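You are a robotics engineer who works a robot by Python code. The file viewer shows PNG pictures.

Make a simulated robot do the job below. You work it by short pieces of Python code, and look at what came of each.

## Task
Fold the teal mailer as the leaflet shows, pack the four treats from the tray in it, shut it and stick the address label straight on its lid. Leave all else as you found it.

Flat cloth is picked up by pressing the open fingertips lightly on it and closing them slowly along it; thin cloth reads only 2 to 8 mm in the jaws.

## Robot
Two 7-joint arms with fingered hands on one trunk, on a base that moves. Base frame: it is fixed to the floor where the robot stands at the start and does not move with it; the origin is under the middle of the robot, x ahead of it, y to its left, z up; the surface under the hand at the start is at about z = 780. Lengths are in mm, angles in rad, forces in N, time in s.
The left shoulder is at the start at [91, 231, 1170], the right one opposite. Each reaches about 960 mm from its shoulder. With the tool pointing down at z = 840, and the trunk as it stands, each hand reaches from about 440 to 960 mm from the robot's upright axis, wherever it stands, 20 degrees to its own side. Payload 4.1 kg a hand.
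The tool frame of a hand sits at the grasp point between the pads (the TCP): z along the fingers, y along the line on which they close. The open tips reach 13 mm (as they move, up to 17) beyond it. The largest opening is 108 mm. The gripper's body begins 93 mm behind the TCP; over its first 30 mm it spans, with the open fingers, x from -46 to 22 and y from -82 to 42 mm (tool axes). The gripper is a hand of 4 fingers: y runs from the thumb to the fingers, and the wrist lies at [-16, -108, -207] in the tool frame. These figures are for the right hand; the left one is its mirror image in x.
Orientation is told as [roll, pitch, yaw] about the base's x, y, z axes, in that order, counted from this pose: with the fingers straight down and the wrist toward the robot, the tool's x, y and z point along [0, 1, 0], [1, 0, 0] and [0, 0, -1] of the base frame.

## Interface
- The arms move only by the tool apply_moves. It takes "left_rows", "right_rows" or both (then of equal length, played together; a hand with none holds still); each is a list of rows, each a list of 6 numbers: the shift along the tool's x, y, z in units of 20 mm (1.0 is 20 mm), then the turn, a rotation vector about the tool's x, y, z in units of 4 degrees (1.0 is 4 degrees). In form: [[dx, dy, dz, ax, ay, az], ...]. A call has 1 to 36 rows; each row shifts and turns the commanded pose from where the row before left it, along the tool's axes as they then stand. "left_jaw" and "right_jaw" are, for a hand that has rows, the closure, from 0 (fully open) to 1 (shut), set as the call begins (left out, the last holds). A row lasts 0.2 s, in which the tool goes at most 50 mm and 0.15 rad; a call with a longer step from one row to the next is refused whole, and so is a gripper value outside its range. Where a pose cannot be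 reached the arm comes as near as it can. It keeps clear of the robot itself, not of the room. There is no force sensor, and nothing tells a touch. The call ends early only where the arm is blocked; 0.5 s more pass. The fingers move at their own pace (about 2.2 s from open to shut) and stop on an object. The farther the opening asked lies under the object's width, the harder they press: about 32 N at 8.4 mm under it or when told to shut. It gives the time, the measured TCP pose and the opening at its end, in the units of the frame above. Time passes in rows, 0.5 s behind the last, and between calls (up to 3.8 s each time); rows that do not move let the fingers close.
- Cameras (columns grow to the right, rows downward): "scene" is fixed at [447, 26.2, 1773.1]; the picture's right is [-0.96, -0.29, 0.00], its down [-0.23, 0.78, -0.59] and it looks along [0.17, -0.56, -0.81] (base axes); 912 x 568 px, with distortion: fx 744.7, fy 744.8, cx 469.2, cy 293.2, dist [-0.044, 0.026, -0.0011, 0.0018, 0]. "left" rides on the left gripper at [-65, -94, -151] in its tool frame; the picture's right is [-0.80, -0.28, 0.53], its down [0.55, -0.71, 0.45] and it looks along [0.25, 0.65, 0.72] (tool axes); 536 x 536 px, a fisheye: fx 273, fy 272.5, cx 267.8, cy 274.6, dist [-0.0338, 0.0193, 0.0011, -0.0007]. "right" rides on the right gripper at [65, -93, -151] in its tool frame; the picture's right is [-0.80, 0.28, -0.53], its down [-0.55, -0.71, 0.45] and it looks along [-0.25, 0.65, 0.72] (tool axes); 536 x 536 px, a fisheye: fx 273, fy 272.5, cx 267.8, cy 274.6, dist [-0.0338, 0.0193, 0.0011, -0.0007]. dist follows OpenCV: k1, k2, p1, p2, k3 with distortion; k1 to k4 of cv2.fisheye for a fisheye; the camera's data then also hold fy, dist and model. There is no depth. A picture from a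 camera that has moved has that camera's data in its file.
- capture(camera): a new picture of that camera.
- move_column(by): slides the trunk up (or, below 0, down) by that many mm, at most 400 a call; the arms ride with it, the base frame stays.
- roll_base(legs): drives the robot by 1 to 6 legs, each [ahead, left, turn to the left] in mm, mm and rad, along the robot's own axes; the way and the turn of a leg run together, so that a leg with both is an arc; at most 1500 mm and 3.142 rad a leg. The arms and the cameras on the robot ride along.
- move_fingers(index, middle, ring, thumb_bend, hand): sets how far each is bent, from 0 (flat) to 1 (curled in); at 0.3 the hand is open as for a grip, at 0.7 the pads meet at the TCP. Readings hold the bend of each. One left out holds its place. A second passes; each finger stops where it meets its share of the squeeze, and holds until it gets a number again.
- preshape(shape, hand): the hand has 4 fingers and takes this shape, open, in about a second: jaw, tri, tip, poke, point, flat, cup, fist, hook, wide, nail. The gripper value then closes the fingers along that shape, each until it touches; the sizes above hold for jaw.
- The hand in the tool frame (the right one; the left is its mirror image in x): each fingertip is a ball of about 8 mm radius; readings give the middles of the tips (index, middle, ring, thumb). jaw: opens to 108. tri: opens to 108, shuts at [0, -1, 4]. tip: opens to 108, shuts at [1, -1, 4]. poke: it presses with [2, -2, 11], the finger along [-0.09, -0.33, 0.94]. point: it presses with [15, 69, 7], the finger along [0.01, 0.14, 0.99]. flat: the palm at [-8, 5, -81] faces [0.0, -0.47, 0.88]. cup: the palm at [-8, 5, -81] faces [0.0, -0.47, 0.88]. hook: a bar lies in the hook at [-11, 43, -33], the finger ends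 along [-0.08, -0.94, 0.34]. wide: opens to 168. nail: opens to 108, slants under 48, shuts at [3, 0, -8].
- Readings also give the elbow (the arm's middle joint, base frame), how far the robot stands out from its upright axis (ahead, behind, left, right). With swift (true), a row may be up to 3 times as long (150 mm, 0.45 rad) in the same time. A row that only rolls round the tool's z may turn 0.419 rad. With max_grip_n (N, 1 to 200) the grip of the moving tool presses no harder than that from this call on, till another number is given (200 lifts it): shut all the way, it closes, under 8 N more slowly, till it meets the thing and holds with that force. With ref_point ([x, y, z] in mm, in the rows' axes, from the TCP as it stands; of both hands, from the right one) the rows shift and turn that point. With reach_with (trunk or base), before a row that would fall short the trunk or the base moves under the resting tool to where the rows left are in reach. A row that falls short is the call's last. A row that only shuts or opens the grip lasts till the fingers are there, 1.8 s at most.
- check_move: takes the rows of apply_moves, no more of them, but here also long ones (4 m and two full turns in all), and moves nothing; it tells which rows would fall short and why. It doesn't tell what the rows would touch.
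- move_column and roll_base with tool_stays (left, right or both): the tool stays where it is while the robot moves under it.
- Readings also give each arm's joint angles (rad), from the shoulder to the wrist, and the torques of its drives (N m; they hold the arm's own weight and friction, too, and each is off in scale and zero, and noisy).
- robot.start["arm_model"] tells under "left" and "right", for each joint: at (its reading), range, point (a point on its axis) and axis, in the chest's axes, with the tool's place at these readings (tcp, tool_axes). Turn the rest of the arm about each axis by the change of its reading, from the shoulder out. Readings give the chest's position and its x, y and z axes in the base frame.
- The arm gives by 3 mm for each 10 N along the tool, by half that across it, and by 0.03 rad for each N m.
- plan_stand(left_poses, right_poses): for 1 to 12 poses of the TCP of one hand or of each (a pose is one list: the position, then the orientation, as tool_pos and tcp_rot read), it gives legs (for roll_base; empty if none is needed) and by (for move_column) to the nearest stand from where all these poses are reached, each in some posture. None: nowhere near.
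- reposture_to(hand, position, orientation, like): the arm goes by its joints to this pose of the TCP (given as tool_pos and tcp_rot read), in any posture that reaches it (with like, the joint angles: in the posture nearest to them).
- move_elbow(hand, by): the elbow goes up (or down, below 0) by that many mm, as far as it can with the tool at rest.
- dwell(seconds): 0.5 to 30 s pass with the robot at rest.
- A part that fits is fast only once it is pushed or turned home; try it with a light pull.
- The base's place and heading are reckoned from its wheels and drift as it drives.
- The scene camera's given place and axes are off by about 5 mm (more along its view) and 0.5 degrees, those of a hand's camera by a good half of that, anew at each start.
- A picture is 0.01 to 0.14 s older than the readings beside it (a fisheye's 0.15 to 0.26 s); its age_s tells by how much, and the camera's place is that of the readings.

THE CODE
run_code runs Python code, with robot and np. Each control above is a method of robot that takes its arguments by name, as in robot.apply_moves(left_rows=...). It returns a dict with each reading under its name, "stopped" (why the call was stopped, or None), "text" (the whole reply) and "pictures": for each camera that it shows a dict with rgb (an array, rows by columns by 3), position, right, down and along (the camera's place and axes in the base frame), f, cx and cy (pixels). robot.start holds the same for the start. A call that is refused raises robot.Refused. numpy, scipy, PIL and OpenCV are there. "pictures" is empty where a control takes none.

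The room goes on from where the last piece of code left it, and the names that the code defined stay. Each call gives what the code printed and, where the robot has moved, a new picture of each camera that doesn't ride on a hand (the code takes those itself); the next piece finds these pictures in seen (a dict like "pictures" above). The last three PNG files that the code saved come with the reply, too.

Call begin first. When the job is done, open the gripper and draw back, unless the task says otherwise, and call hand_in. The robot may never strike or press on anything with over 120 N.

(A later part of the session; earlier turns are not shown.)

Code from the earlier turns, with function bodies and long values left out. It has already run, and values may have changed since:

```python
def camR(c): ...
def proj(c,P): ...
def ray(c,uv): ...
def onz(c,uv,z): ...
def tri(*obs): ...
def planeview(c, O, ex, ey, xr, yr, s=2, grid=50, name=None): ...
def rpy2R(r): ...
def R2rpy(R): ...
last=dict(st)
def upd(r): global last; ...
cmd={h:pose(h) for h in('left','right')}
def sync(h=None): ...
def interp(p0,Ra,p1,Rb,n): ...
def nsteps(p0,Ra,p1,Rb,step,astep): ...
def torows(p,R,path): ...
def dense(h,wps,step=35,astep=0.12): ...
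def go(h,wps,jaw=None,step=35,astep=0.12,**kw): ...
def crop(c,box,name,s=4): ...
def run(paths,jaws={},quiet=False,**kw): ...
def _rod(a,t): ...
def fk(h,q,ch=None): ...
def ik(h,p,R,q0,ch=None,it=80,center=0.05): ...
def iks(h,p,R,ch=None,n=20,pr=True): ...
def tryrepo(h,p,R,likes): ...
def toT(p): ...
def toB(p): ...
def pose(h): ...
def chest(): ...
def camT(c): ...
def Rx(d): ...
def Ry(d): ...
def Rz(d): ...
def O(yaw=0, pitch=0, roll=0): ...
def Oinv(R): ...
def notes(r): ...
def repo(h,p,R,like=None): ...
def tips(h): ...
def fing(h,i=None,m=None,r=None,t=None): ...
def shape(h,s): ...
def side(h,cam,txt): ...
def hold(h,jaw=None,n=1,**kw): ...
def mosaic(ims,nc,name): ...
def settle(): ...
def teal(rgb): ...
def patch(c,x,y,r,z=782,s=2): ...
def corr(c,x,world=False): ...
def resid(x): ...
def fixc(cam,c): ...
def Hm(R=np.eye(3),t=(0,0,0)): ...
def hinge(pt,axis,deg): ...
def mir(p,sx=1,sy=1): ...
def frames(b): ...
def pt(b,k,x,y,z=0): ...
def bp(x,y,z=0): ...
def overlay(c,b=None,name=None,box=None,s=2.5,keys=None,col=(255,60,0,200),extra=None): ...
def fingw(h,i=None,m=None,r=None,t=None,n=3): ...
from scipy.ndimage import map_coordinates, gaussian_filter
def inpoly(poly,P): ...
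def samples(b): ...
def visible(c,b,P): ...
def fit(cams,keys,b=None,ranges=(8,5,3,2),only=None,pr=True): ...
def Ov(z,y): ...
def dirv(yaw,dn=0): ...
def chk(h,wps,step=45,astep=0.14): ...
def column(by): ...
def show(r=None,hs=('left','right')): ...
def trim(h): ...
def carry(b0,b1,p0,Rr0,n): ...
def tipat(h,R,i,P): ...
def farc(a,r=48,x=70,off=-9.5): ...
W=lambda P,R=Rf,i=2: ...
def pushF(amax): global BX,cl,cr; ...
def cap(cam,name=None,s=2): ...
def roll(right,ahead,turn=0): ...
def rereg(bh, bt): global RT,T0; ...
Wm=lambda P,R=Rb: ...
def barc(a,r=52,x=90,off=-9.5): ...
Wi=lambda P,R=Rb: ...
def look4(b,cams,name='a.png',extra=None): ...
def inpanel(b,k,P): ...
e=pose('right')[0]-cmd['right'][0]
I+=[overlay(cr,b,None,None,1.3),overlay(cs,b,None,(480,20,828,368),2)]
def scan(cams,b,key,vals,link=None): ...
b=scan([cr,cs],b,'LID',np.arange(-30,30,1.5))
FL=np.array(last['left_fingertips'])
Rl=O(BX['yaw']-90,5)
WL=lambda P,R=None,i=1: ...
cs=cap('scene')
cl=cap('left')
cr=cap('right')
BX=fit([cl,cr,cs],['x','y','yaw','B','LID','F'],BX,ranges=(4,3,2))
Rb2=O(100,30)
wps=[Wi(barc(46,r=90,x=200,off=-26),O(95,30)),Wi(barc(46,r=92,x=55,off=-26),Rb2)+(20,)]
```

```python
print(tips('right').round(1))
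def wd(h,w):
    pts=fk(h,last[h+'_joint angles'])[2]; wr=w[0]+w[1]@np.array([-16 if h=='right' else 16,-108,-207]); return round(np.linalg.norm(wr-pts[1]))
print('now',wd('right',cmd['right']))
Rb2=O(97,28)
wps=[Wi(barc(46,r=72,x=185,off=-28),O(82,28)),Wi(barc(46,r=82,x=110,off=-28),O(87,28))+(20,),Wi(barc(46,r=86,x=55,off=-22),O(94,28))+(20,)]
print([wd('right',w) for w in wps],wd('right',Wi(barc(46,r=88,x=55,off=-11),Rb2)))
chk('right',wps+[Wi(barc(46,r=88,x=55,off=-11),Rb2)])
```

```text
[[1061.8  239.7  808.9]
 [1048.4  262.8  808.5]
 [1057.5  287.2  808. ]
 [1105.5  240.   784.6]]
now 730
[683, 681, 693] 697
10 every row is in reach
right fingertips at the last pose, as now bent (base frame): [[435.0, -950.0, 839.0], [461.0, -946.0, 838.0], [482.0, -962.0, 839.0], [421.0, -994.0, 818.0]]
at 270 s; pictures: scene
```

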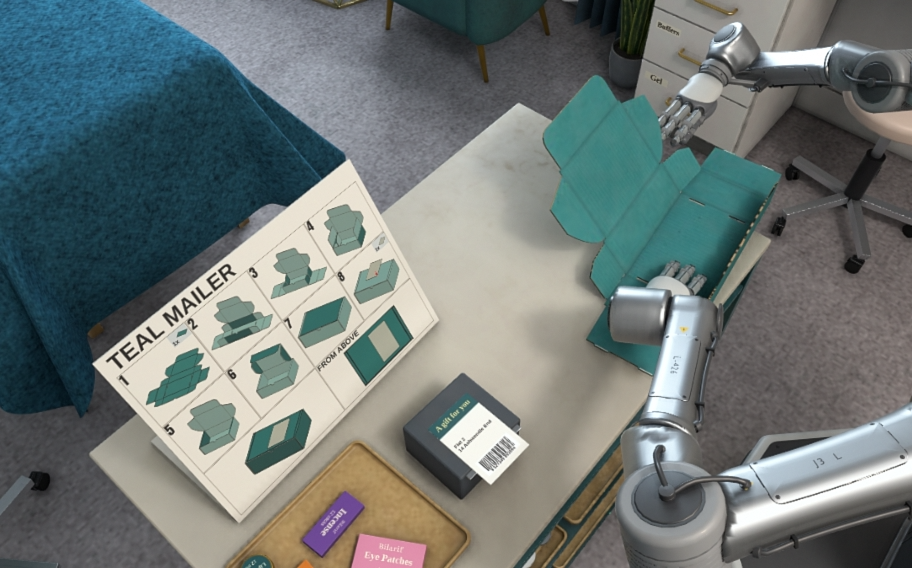

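```python
go('right',wps)
go('right',[Wi(barc(a,r=88-(a-46)*0.15,x=55,off=-11),O(97+(a-46)*0.12,28)) for a in range(46,91,4)])
settle(); cs=cap('scene'); cl=cap('left'); cr=cap('right')
b=dict(BX,B=88,LID=6); b=scan([cs,cl,cr],b,'B',np.arange(70,100,1.5)); b=scan([cs,cl,cr],b,'LID',np.arange(-10,30,1.5))
b=fit([cl,cr,cs],['x','y','yaw','B','LID'],b,ranges=(6,4,3))
look4(b,[cl,cr,cs],extra=tips('right'))
```

```text
right: pos [996.4 256.2 756.3] err [ 0.9 -1.2  0.6] [ 0.1 -0.   0.1] w 0.0 q [ 1.26  0.68 -2.02  0.85  0.29  1.14  0.94]
right: pos [1002.   206.7  791.4] err [2.5 2.4 0.9] [-0.1  0.1 -0.3] w 0.0 q [ 1.36  0.81 -2.04  1.11  0.22  1.14  0.92]
{'x': 880.4, 'y': 84.0, 'yaw': 5.8, 'B': 87.0, 'LID': -0.3} n 1227 med 0.88
at 277 s; pictures: scene, a.png
```

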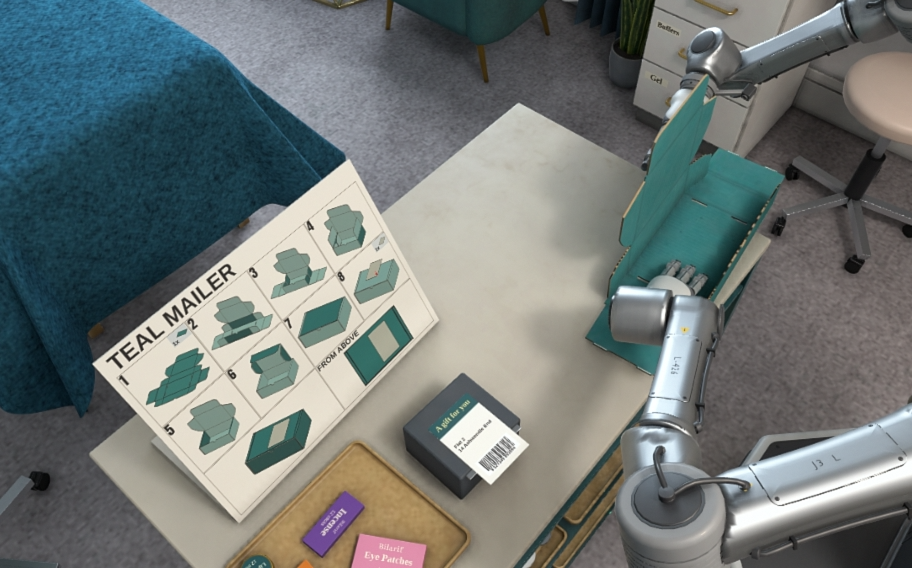

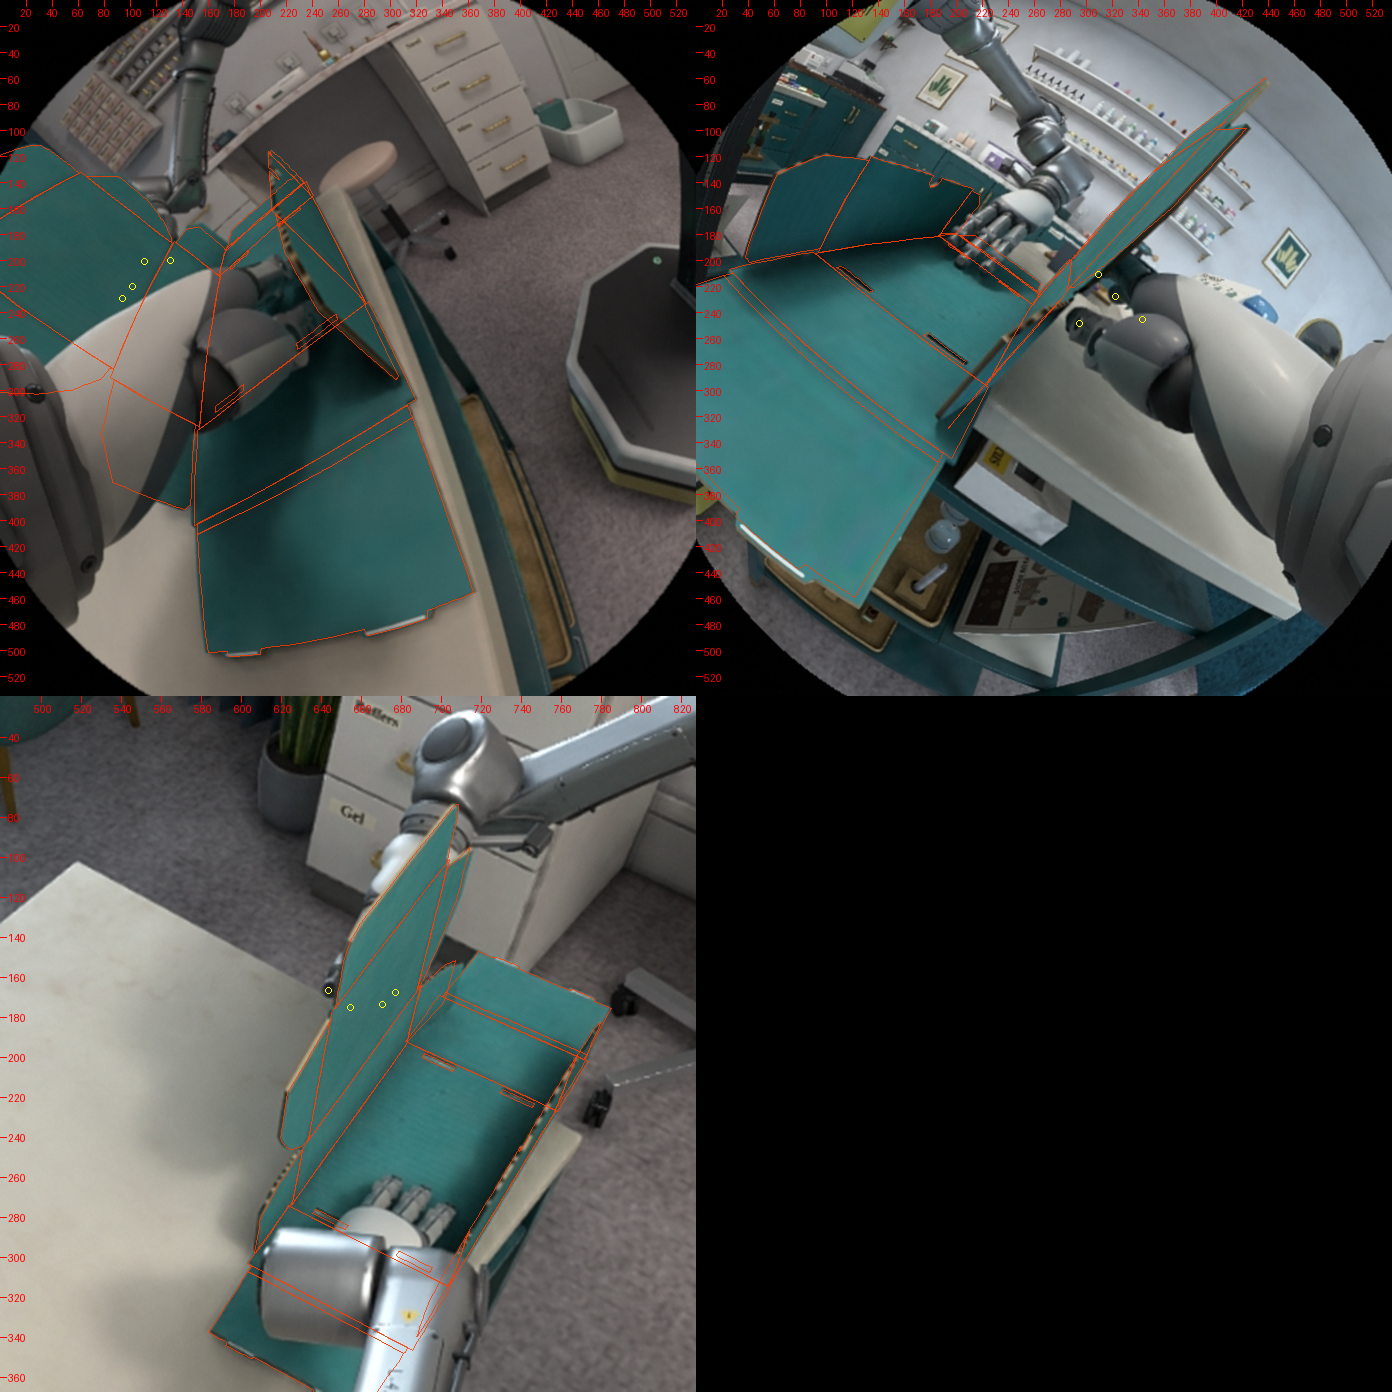

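```python
BX.update(x=b['x'],y=b['y'],yaw=b['yaw'],BR=8)
def Rbk(a): return O(102+(a-90)*0.25,28-(a-90)*0.33)
def rbk(a): return np.interp(a,[60,90,110,135],[82,81,70,66])
def pushB(amax,a0=92):
    global cl,cr,cs,b
    go('right',[Wi(barc(a,r=rbk(a),x=55,off=-11),Rbk(a)) for a in list(np.arange(a0,amax,4))+[amax]])
    settle(); cs=cap('scene'); cl=cap('left'); cr=cap('right')
    b=dict(BX,B=amax-3,LID=2); b=scan([cs,cl,cr],b,'B',np.arange(amax-12,amax+6,1.5)); b=scan([cs,cl,cr],b,'LID',np.arange(-10,30,1.5))
    b=fit([cl,cr,cs],['x','y','yaw','B','LID'],b,ranges=(6,4,3))
    I=[overlay(cr,b,None,None,1.3),overlay(cs,b,None,(520,20,868,368),2)]
    go('right',[Wi(barc(a,r=rbk(a),x=55,off=-11-max(0,80-a)),Rbk(max(a,85))) for a in np.arange(amax-5,70,-5)])
    settle(); cs=cap('scene'); cl=cap('left'); cr=cap('right')
    b=dict(b,B=b['B']-35,LID=0); b=scan([cs,cl,cr],b,'B',np.arange(70,100,1.)); b=scan([cs,cl,cr],b,'LID',np.arange(-10,10,1.))
    b=fit([cl,cr,cs],['x','y','yaw','B','LID','F'],b,ranges=(6,4,3))
    mosaic(I+[overlay(cr,b,None,None,1.3),overlay(cs,b,None,(520,20,868,368),2)],2,'a.png')
pushB(121)
```

```text
right: pos [1011.7  177.2  790.5] err [ 0.4 -0.8  2.1] [-0.3  0.4 -0.5] w 103.7 q [ 1.46  0.84 -2.12  1.22  0.06  1.08  0.95]
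{'x': 880.5, 'y': 83.7, 'yaw': 5.6, 'B': 113.6, 'LID': 4.0} n 1505 med 0.95
right: pos [995.5 233.6 778.2] err [-0.9  0.5  0.7] [0.  0.  0.2] w 0.1 q [ 1.3   0.7  -2.03  0.89  0.25  1.24  0.93]
{'x': 882.1, 'y': 83.5, 'yaw': 5.3, 'B': 75.2, 'LID': 0.6, 'F': 92.6} n 1204 med 0.85
at 283 s; pictures: scene, a.png
```

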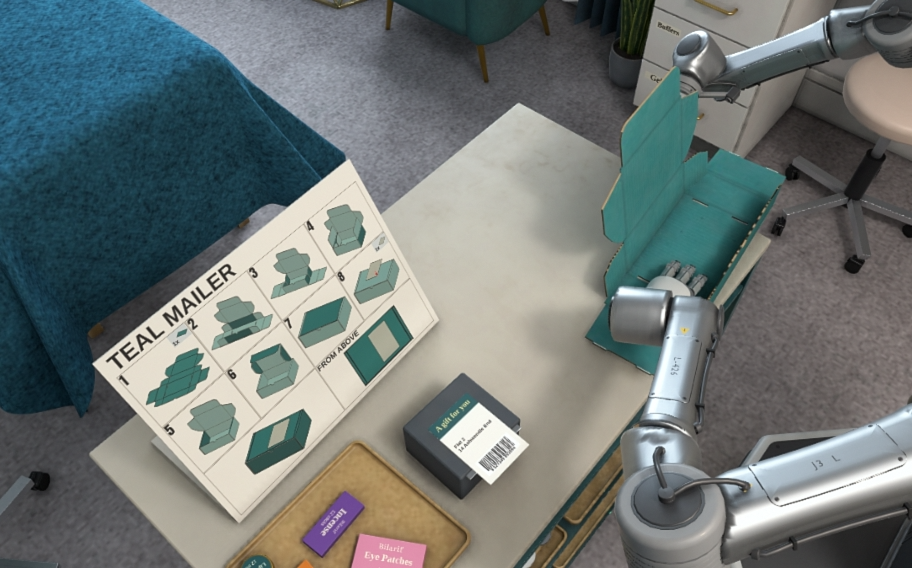

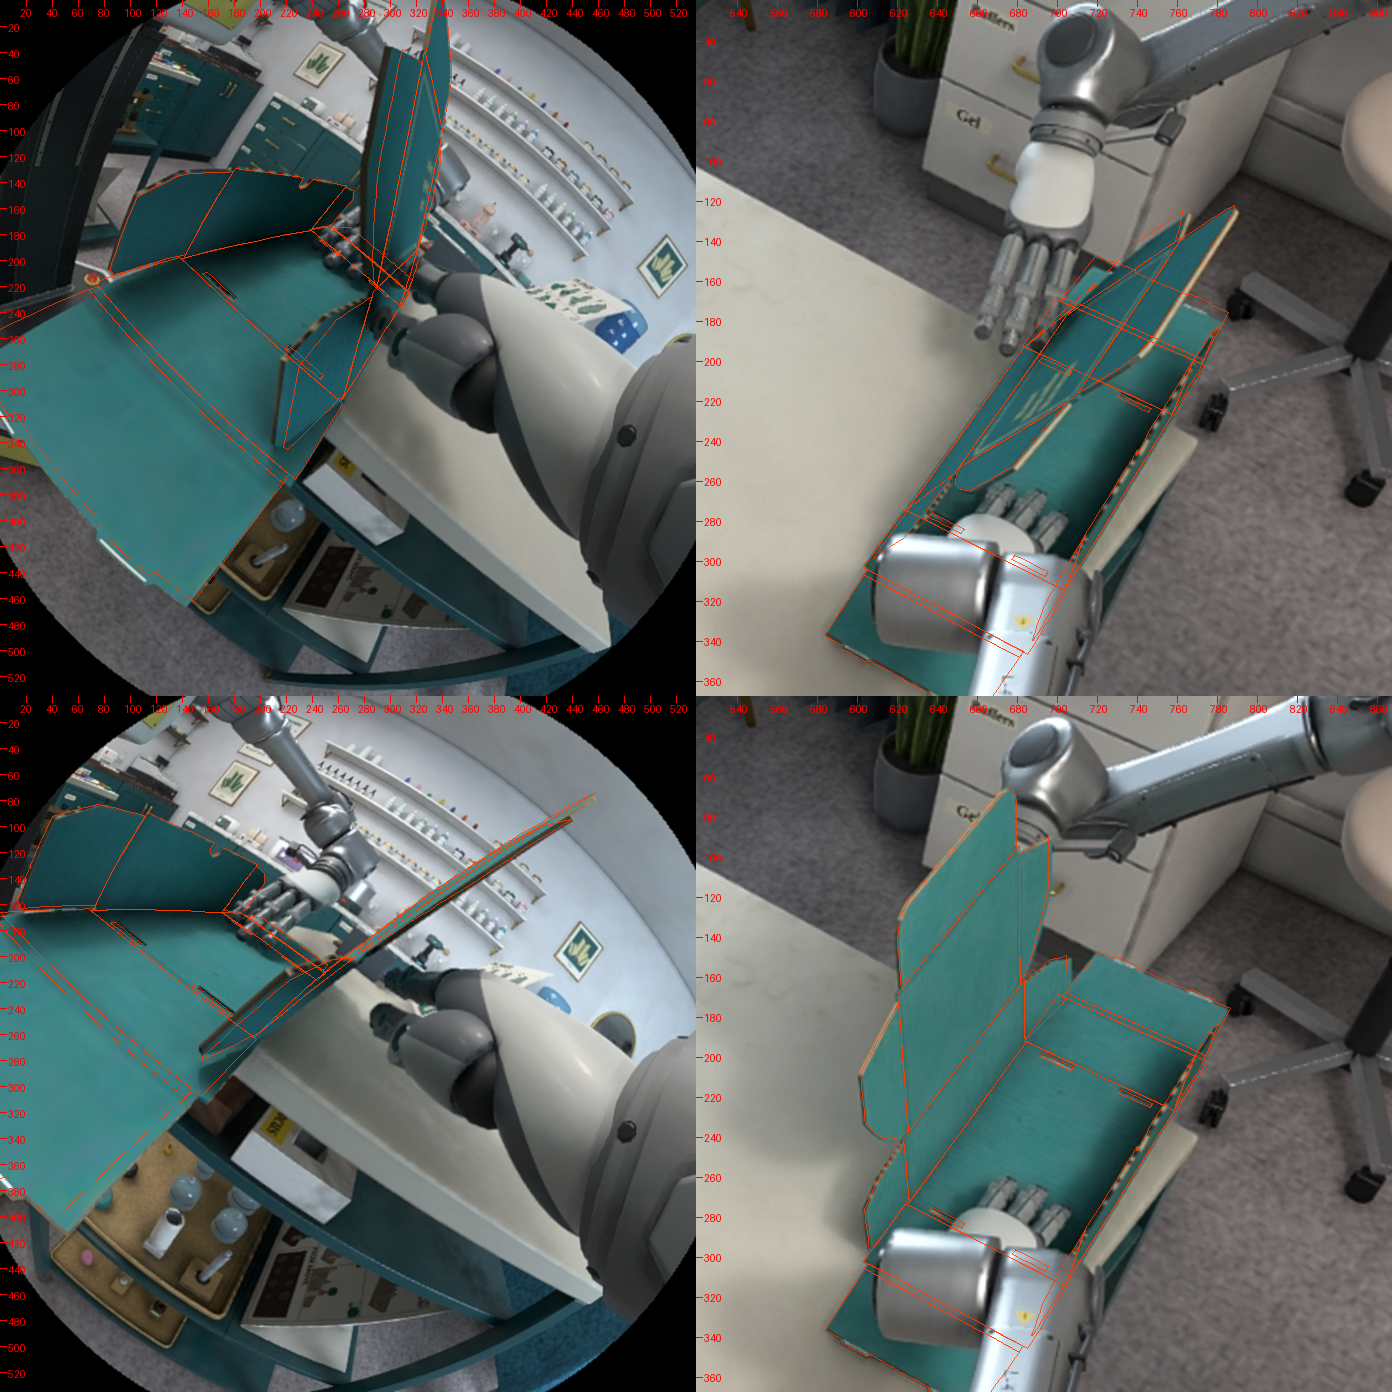

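```python
BX.update(x=880.8,y=83.7,yaw=5.5)
pushB(134,a0=76)
```

```text
right: pos [1014.5  172.   788.2] err [0.2 0.7 1.8] [-0.2  0.3 -0.4] w 103.6 q [ 1.5   0.83 -2.16  1.23 -0.    1.07  0.96]
{'x': 882.6, 'y': 84.0, 'yaw': 5.2, 'B': 128.3, 'LID': -0.8} n 1299 med 0.99
right: pos [998.9 225.6 781.9] err [ 0.9 -0.4  1.4] [-0.   0.3 -0. ] w 0.0 q [ 1.31  0.74 -2.02  0.96  0.24  1.21  0.92]
{'x': 880.9, 'y': 84.5, 'yaw': 5.6, 'B': 90.8, 'LID': 0.2, 'F': 91.6} n 1292 med 1.26
at 291 s; pictures: scene, a.png
```

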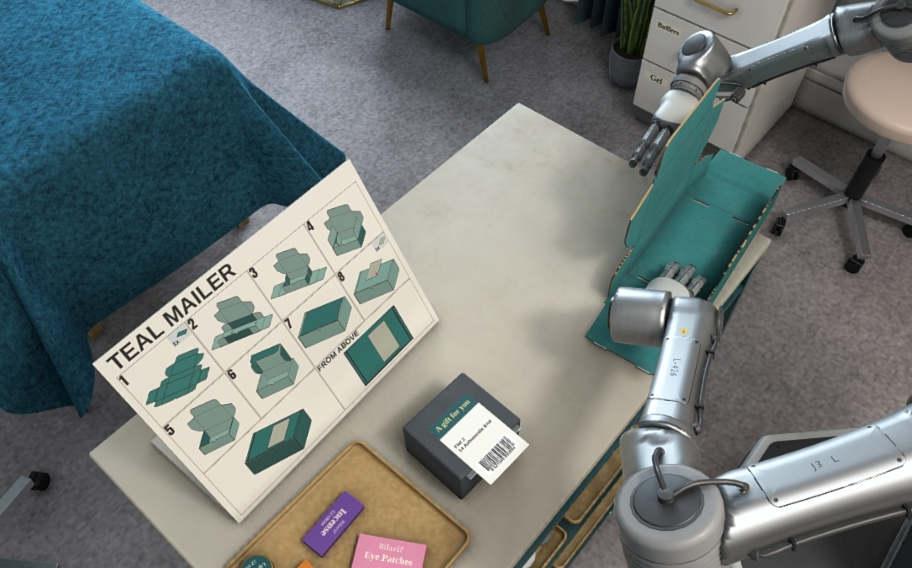

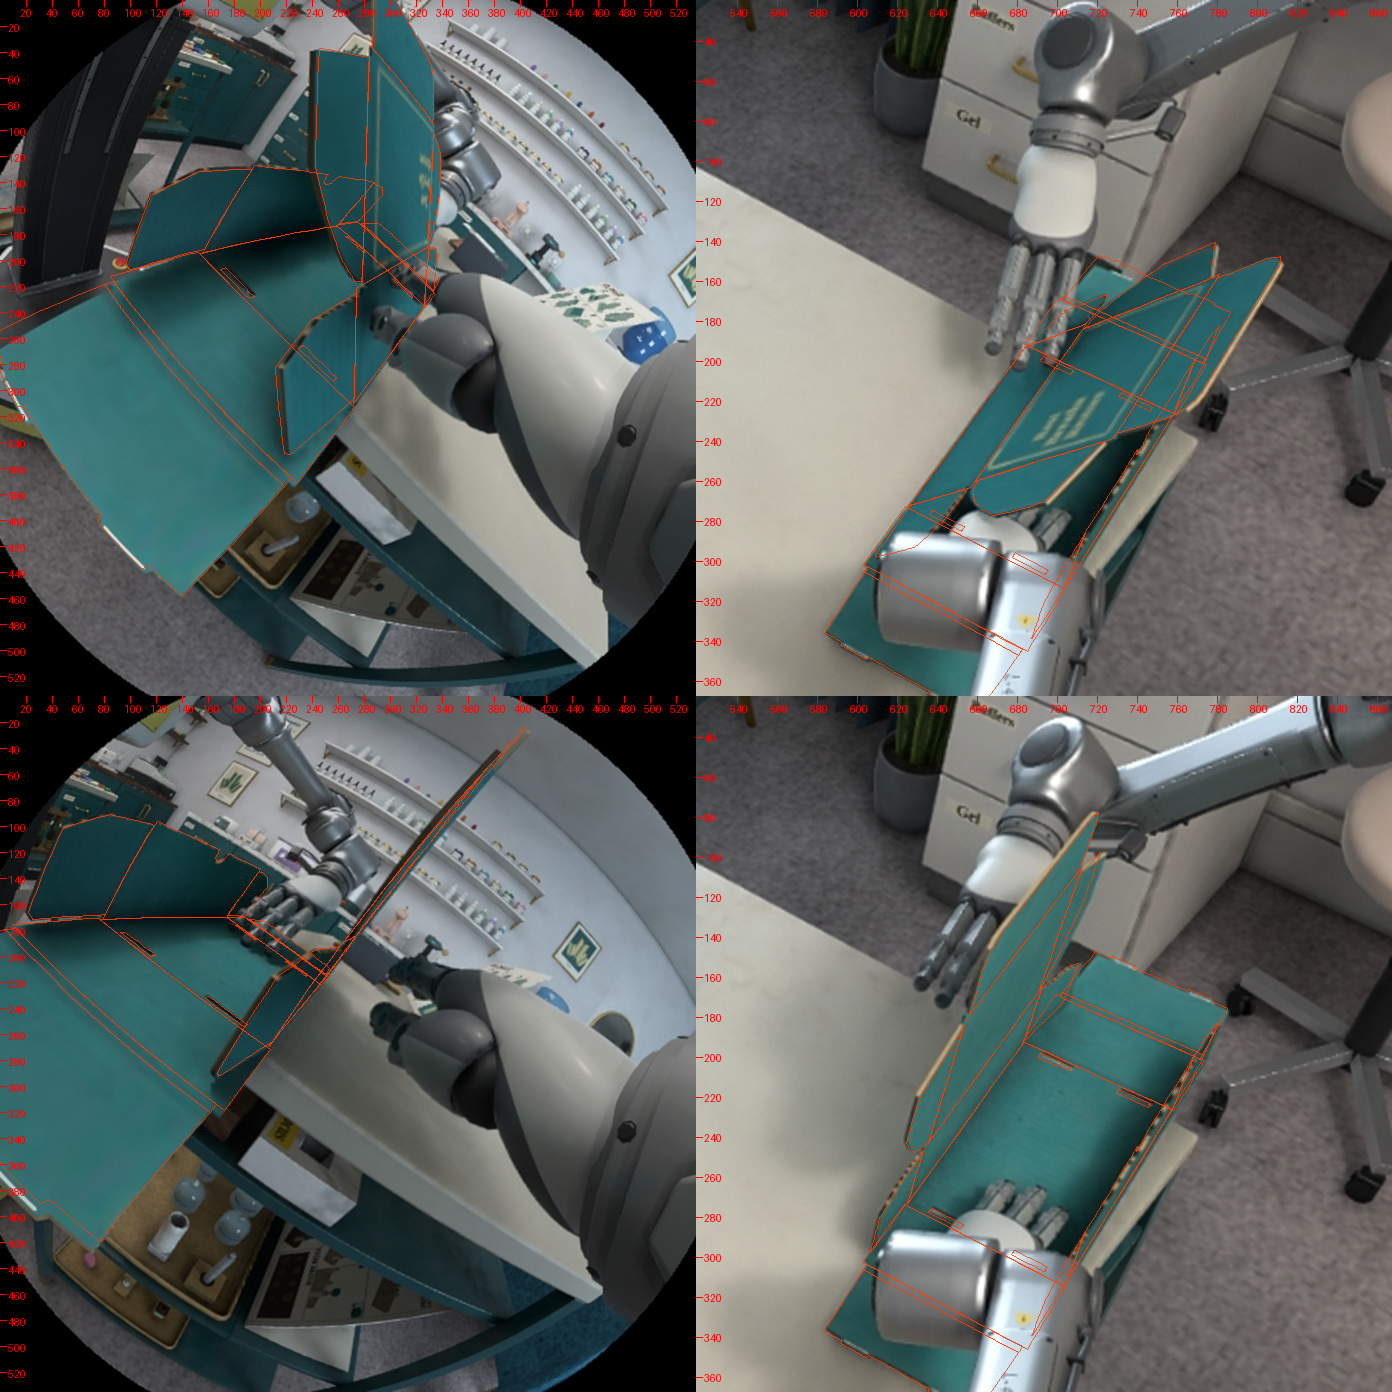

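```python
BX.update(x=881,y=84.2,yaw=5.5,B=90.8,LID=0.2,F=91.6)
go('right',[Wi(bp(100,125,70),O(95,20)),Wi(bp(175,110,60),O(88,12))])
fingw('right',None,1,1,None,n=4); settle()
FT=np.array(last['right_fingertips']); print(FT)
def earc(k,a,d=50,z=34,off=-10):
    sx=1 if k[1]=='R' else -1; sy=1 if k[0]=='B' else -1
    return pt(dict(BX,**{k:a}),k,sx*(110.7+d),sy*(71+z),off)
Re=O(90,12)
go('right',[Wi(earc('BR',0,off=-16),Re)],step=15); trim('right')
go('right',[Wi(earc('BR',a),Re) for a in range(8,92,7)])
settle(); cs=cap('scene'); cl=cap('left'); cr=cap('right')
b=scan([cs,cl,cr],BX,'BR',np.arange(60,110,2)); b=fit([cl,cr,cs],['x','y','yaw','B','LID','BR'],b,ranges=(5,4,3))
look4(b,[cl,cr,cs],extra=tips('right'))
```

```text
right: pos [1143.5  220.2  795. ] err [ 2.4 -0.5  1.3] [-0.1  0.2 -0.2] w 0.0 q [ 1.46  1.03 -2.17  1.21  0.11  0.95  1.04]
[0.0, 0.9, 0.82, 0.32] [[11.7, 104.3, -25.5], [-11.5, -21.3, -40.0], [-25.9, -24.1, -20.8], [14.1, 53.9, -29.5]]
[[ 11.7 104.3 -25.5]
 [-11.1 -19.9 -46.4]
 [-25.7 -25.8 -29.3]
 [ 14.1  53.9 -29.5]]
right: pos [1130.6  196.5  770.7] err [ 1.2 -0.9  1.1] [-0.2  0.  -0.3] w 35.4 q [ 1.42  1.04 -2.16  1.29  0.09  0.89  1.  ]
right: pos [1101.4  130.8  768.2] err [ 1.3  1.5 -0.5] [0.2 0.4 0.4] w 35.2 q [ 1.42  1.15 -2.13  1.59  0.02  0.68  1.  ]
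{'x': 883.0, 'y': 83.7, 'yaw': 5.2, 'B': 93.6, 'LID': -1.0, 'BR': 85.5} n 1330 med 0.98
at 304 s; pictures: scene, a.png
```

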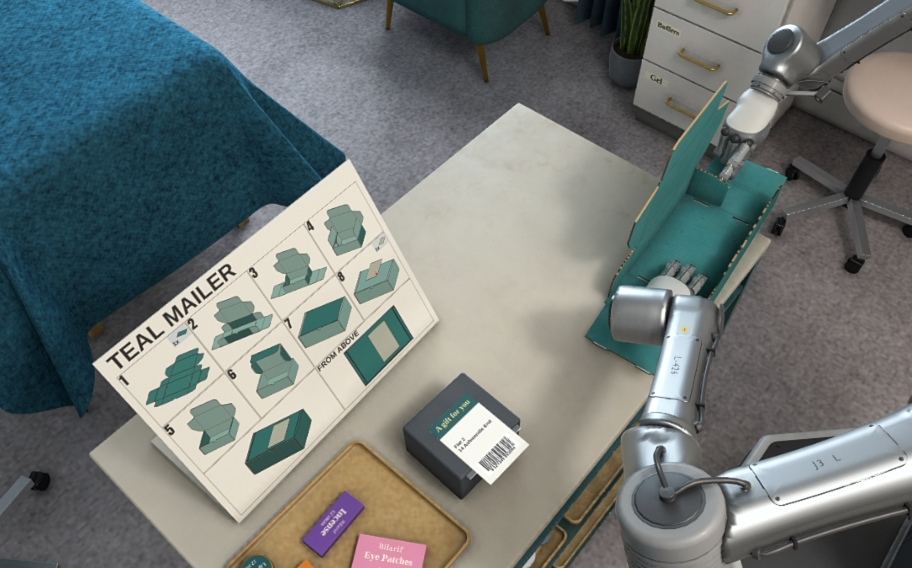

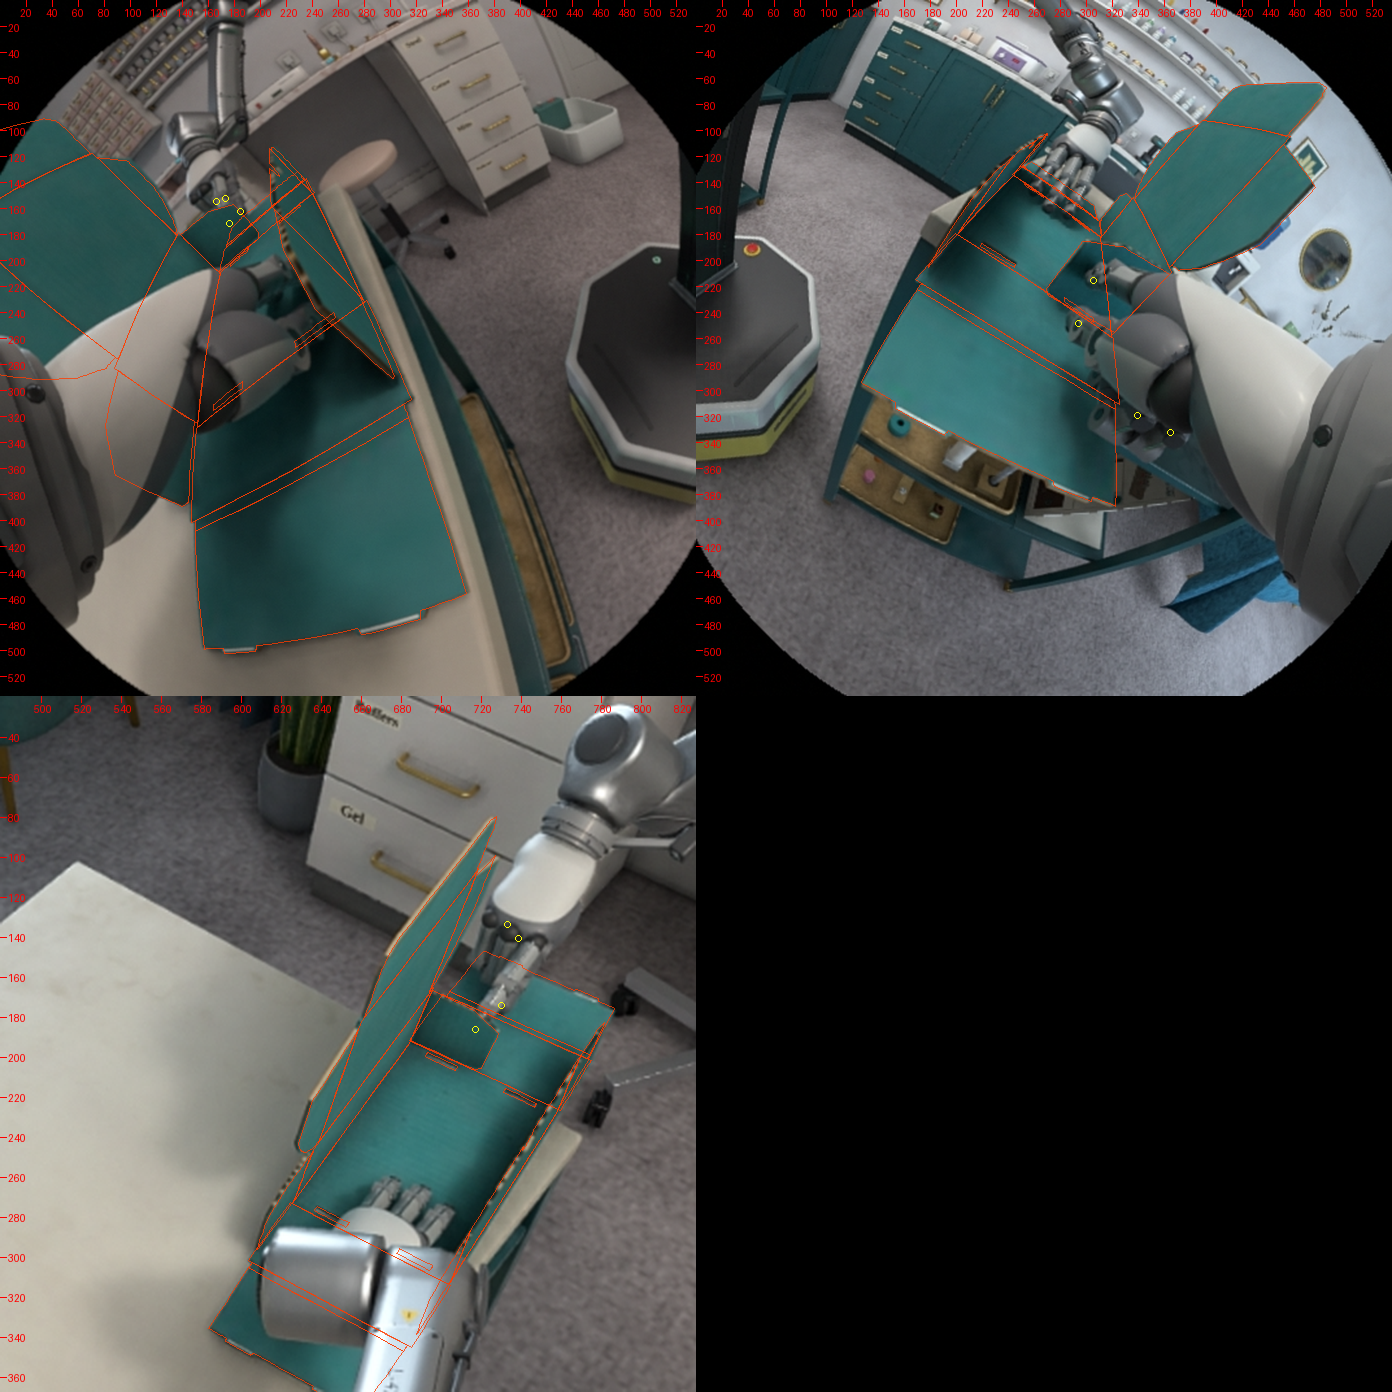

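```python
def snap(k,vals,keys=(),box=(520,20,868,368),b0=None,cams=None):
    global cl,cr,cs
    settle(); cs=cap('scene'); cl=cap('left'); cr=cap('right'); C=[cs,cl,cr]
    b=scan(C,b0 or BX,k,vals); b=fit(C,[k]+list(keys),b,ranges=(4,3,2))
    return b,[overlay(cr,b,None,None,1.3),overlay(cl,b,None,None,1.3),overlay(cs,b,None,box,2)]
go('right',[Wi(earc('BR',a,d=48),Re) for a in list(range(95,124,6))+[124]])
b,I1=snap('BR',np.arange(100,135,2),['B','x','y','yaw'])
go('right',[Wi(earc('BR',a,d=48),Re) for a in range(118,88,-7)]+[Wi(bp(150,22,36),Re)+(12,)])
b,I2=snap('BR',np.arange(70,110,2),['B','x','y','yaw'])
mosaic([I1[0],I1[2],I2[0],I2[2]],2,'a.png')
```

```text
right: pos [1064.9  131.5  770. ] err [-2.2  1.8  1.3] [0.1 0.4 0.3] w 35.2 q [ 1.43  1.11 -2.11  1.63  0.02  0.62  1.04]
{'BR': 129.0, 'B': 89.4, 'x': 881.3, 'y': 83.2, 'yaw': 5.1} n 1064 med 0.74
right: pos [1124.8  132.5  771.4] err [-0.2  0.3  0. ] [0.2 0.3 0.3] w 35.8 q [ 1.41  1.17 -2.14  1.55  0.02  0.74  0.98]
{'BR': 88.6, 'B': 88.1, 'x': 881.7, 'y': 83.6, 'yaw': 5.2} n 1056 med 0.76
at 309 s; pictures: scene, a.png
```

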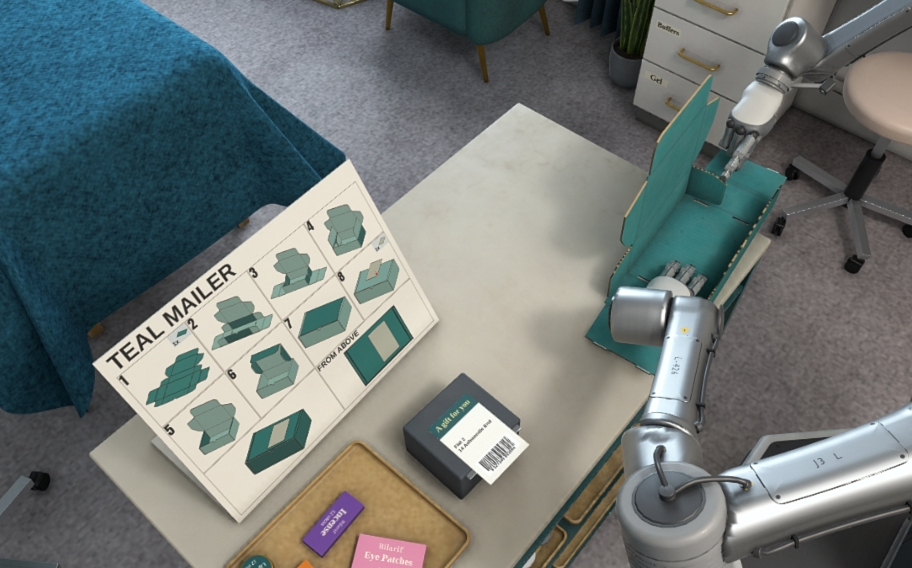

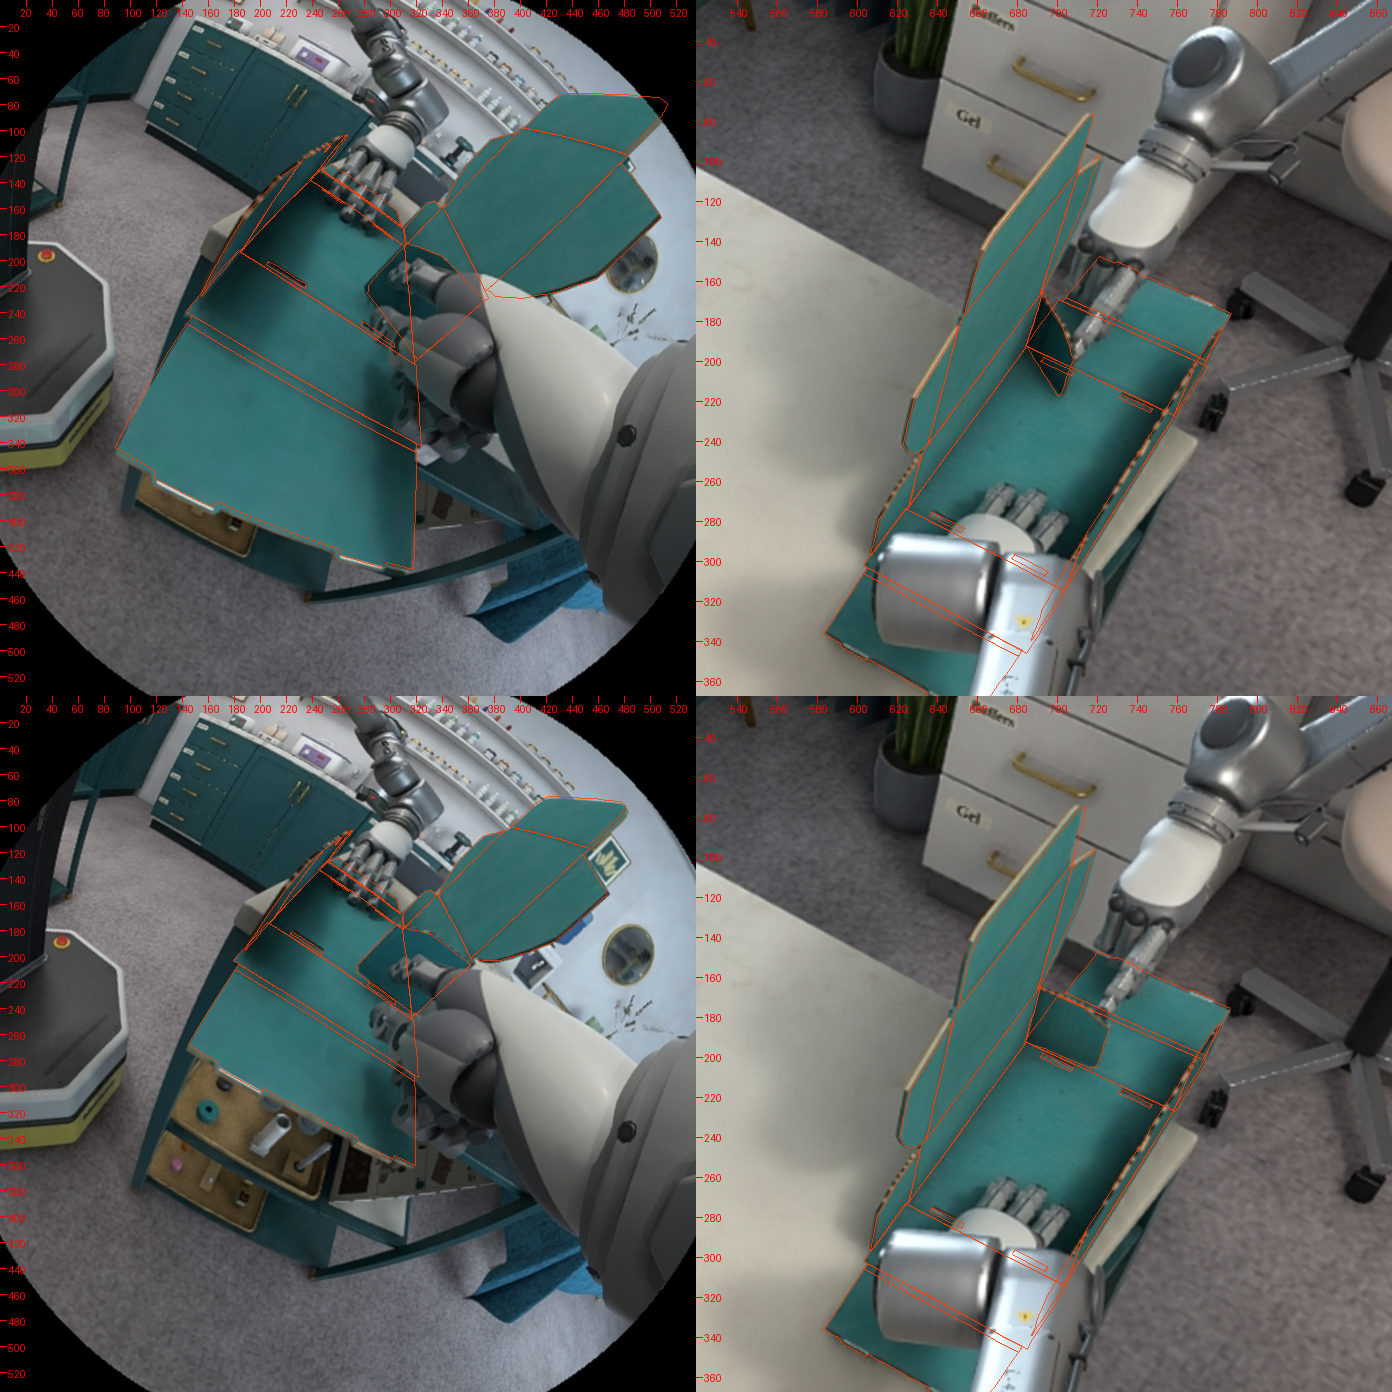

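```python
BX=dict(b)
Re2=O(85,12)
go('right',[Wi(bp(205,10,36),Re),Wi(bp(205,-90,36),Re2),Wi(earc('FR',0,off=-18),Re2)+(15,)])
go('right',[Wi(earc('FR',a,d=50 if a<90 else 48),Re2) for a in list(range(0,124,7))+[124]])
b,I1=snap('FR',np.arange(100,140,2),['F','x','y','yaw'])
go('right',[Wi(earc('FR',a,d=48),Re2) for a in range(118,88,-7)]+[Wi(bp(165,-15,36),Re2)+(12,)])
b,I2=snap('FR',np.arange(70,110,2),['F','B','x','y','yaw'])
mosaic([I1[0],I1[2],I2[0],I2[2]],2,'a.png')
```

```text
right: pos [1145.9   14.1  767.6] err [-1.2  0.4 -2.3] [0.1 0.3 0.3] w 35.8 q [ 1.31  1.44 -2.13  1.94 -0.06  0.49  0.92]
right: pos [1070.8   72.   768.9] err [-2.3  1.4  0.8] [0.1 0.4 0.4] w 35.1 q [ 1.35  1.24 -2.08  1.86 -0.01  0.41  1.03]
{'FR': 125.9, 'F': 91.3, 'x': 882.1, 'y': 85.4, 'yaw': 6.0} n 1053 med 0.75
right: pos [1145.    88.9  770.5] err [ 0.3  2.  -0.9] [0.  0.4 0.4] w 35.3 q [ 1.4   1.31 -2.16  1.74  0.02  0.61  0.95]
{'FR': 84.2, 'F': 88.9, 'B': 87.4, 'x': 882.4, 'y': 85.0, 'yaw': 6.1} n 1079 med 0.73
at 319 s; pictures: scene, a.png
```

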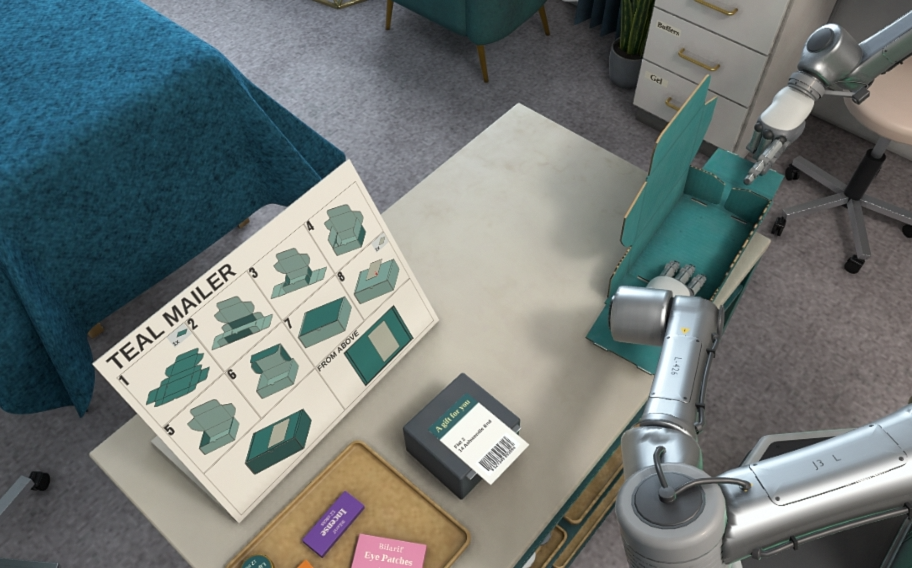

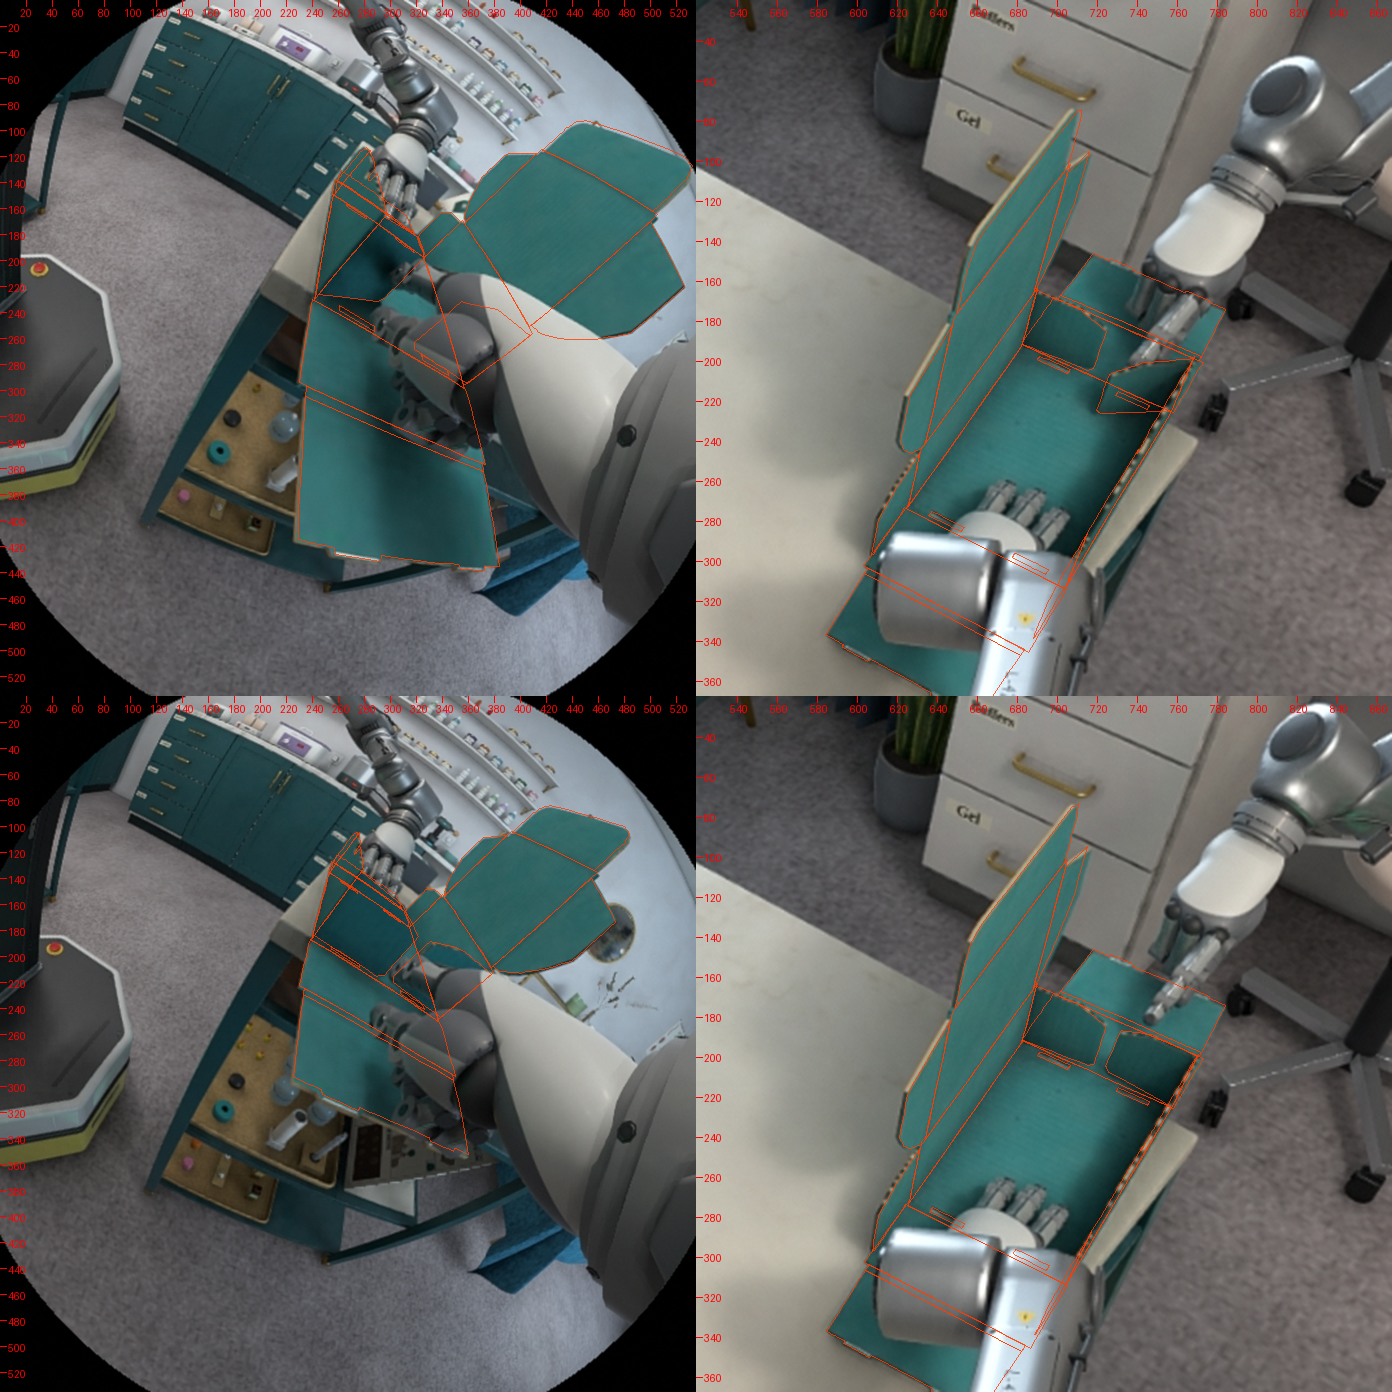

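```python
BX=dict(b)
go('left',[(cmd['left'][0]+[0,0,25],None,10),WL(bp(-110,-10,120)),WL(bp(-200,0,130))])
fingw('left',None,1,1,None,n=4)
go('right',[Wi(bp(190,-15,150),Re2)])
shape('right','jaw'); settle()
Rp=O(BX['yaw']+85,1)
go('right',[(bp(120,-12,125),Rp),(bp(15,-10,110),Rp),(bp(15,-10,45),Rp)]); trim('right')
go('right',[(bp(15,-10,7),Rp)],step=10)
FL=np.array(last['left_fingertips']); print(FL,last['right_joint torques'])
b,I=snap('FR',np.arange(75,100,2),['F','B','x','y','yaw','BR'])
mosaic(I,2,'a.png')
```

```text
left: pos [575.1  39.3 882. ] err [ 2.4 -0.7  0.7] [ 0.4 -0.2 -0.1] w 0.0 q [ 0.97  1.61 -1.04  2.17  2.19 -0.85 -0.92]
[0.0, 1.0, 1.0, 0.32] [[-12.5, 104.1, -26.6], [10.0, -7.7, -61.8], [26.7, -10.9, -66.9], [-14.6, 53.7, -30.0]]
right: pos [1169.2   97.2  886.1] err [-1.1  3.7  0.7] [0.1 0.1 0.4] w 35.3 q [ 1.64  1.45 -2.19  1.75 -0.13  0.79  1.21]
right: pos [895.8  74.  828.2] err [-2.6 -2.6  1.2] [0.1 0.  0.4] w 105.4 q [ 1.77  0.83 -2.2   1.87 -0.25  0.26  1.66]
right: pos [902.5  79.  791.9] err [4.2 2.4 2.9] [ 0.4  0.6 -0.2] w 104.5 q [ 1.68  0.82 -2.18  1.82 -0.26  0.24  1.61]
[[-12.5 104.1 -26.6]
 [ 10.   -7.7 -61.8]
 [ 26.7 -10.9 -66.9]
 [-14.6  53.7 -30. ]] [17.46, 4.01, 3.87, -0.19, 0.06, -0.13, -0.02]
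{'FR': 87.6, 'F': 89.0, 'B': 87.5, 'x': 881.5, 'y': 85.0, 'yaw': 5.8, 'BR': 87.7} n 935 med 0.68
at 336 s; pictures: scene, a.png
```

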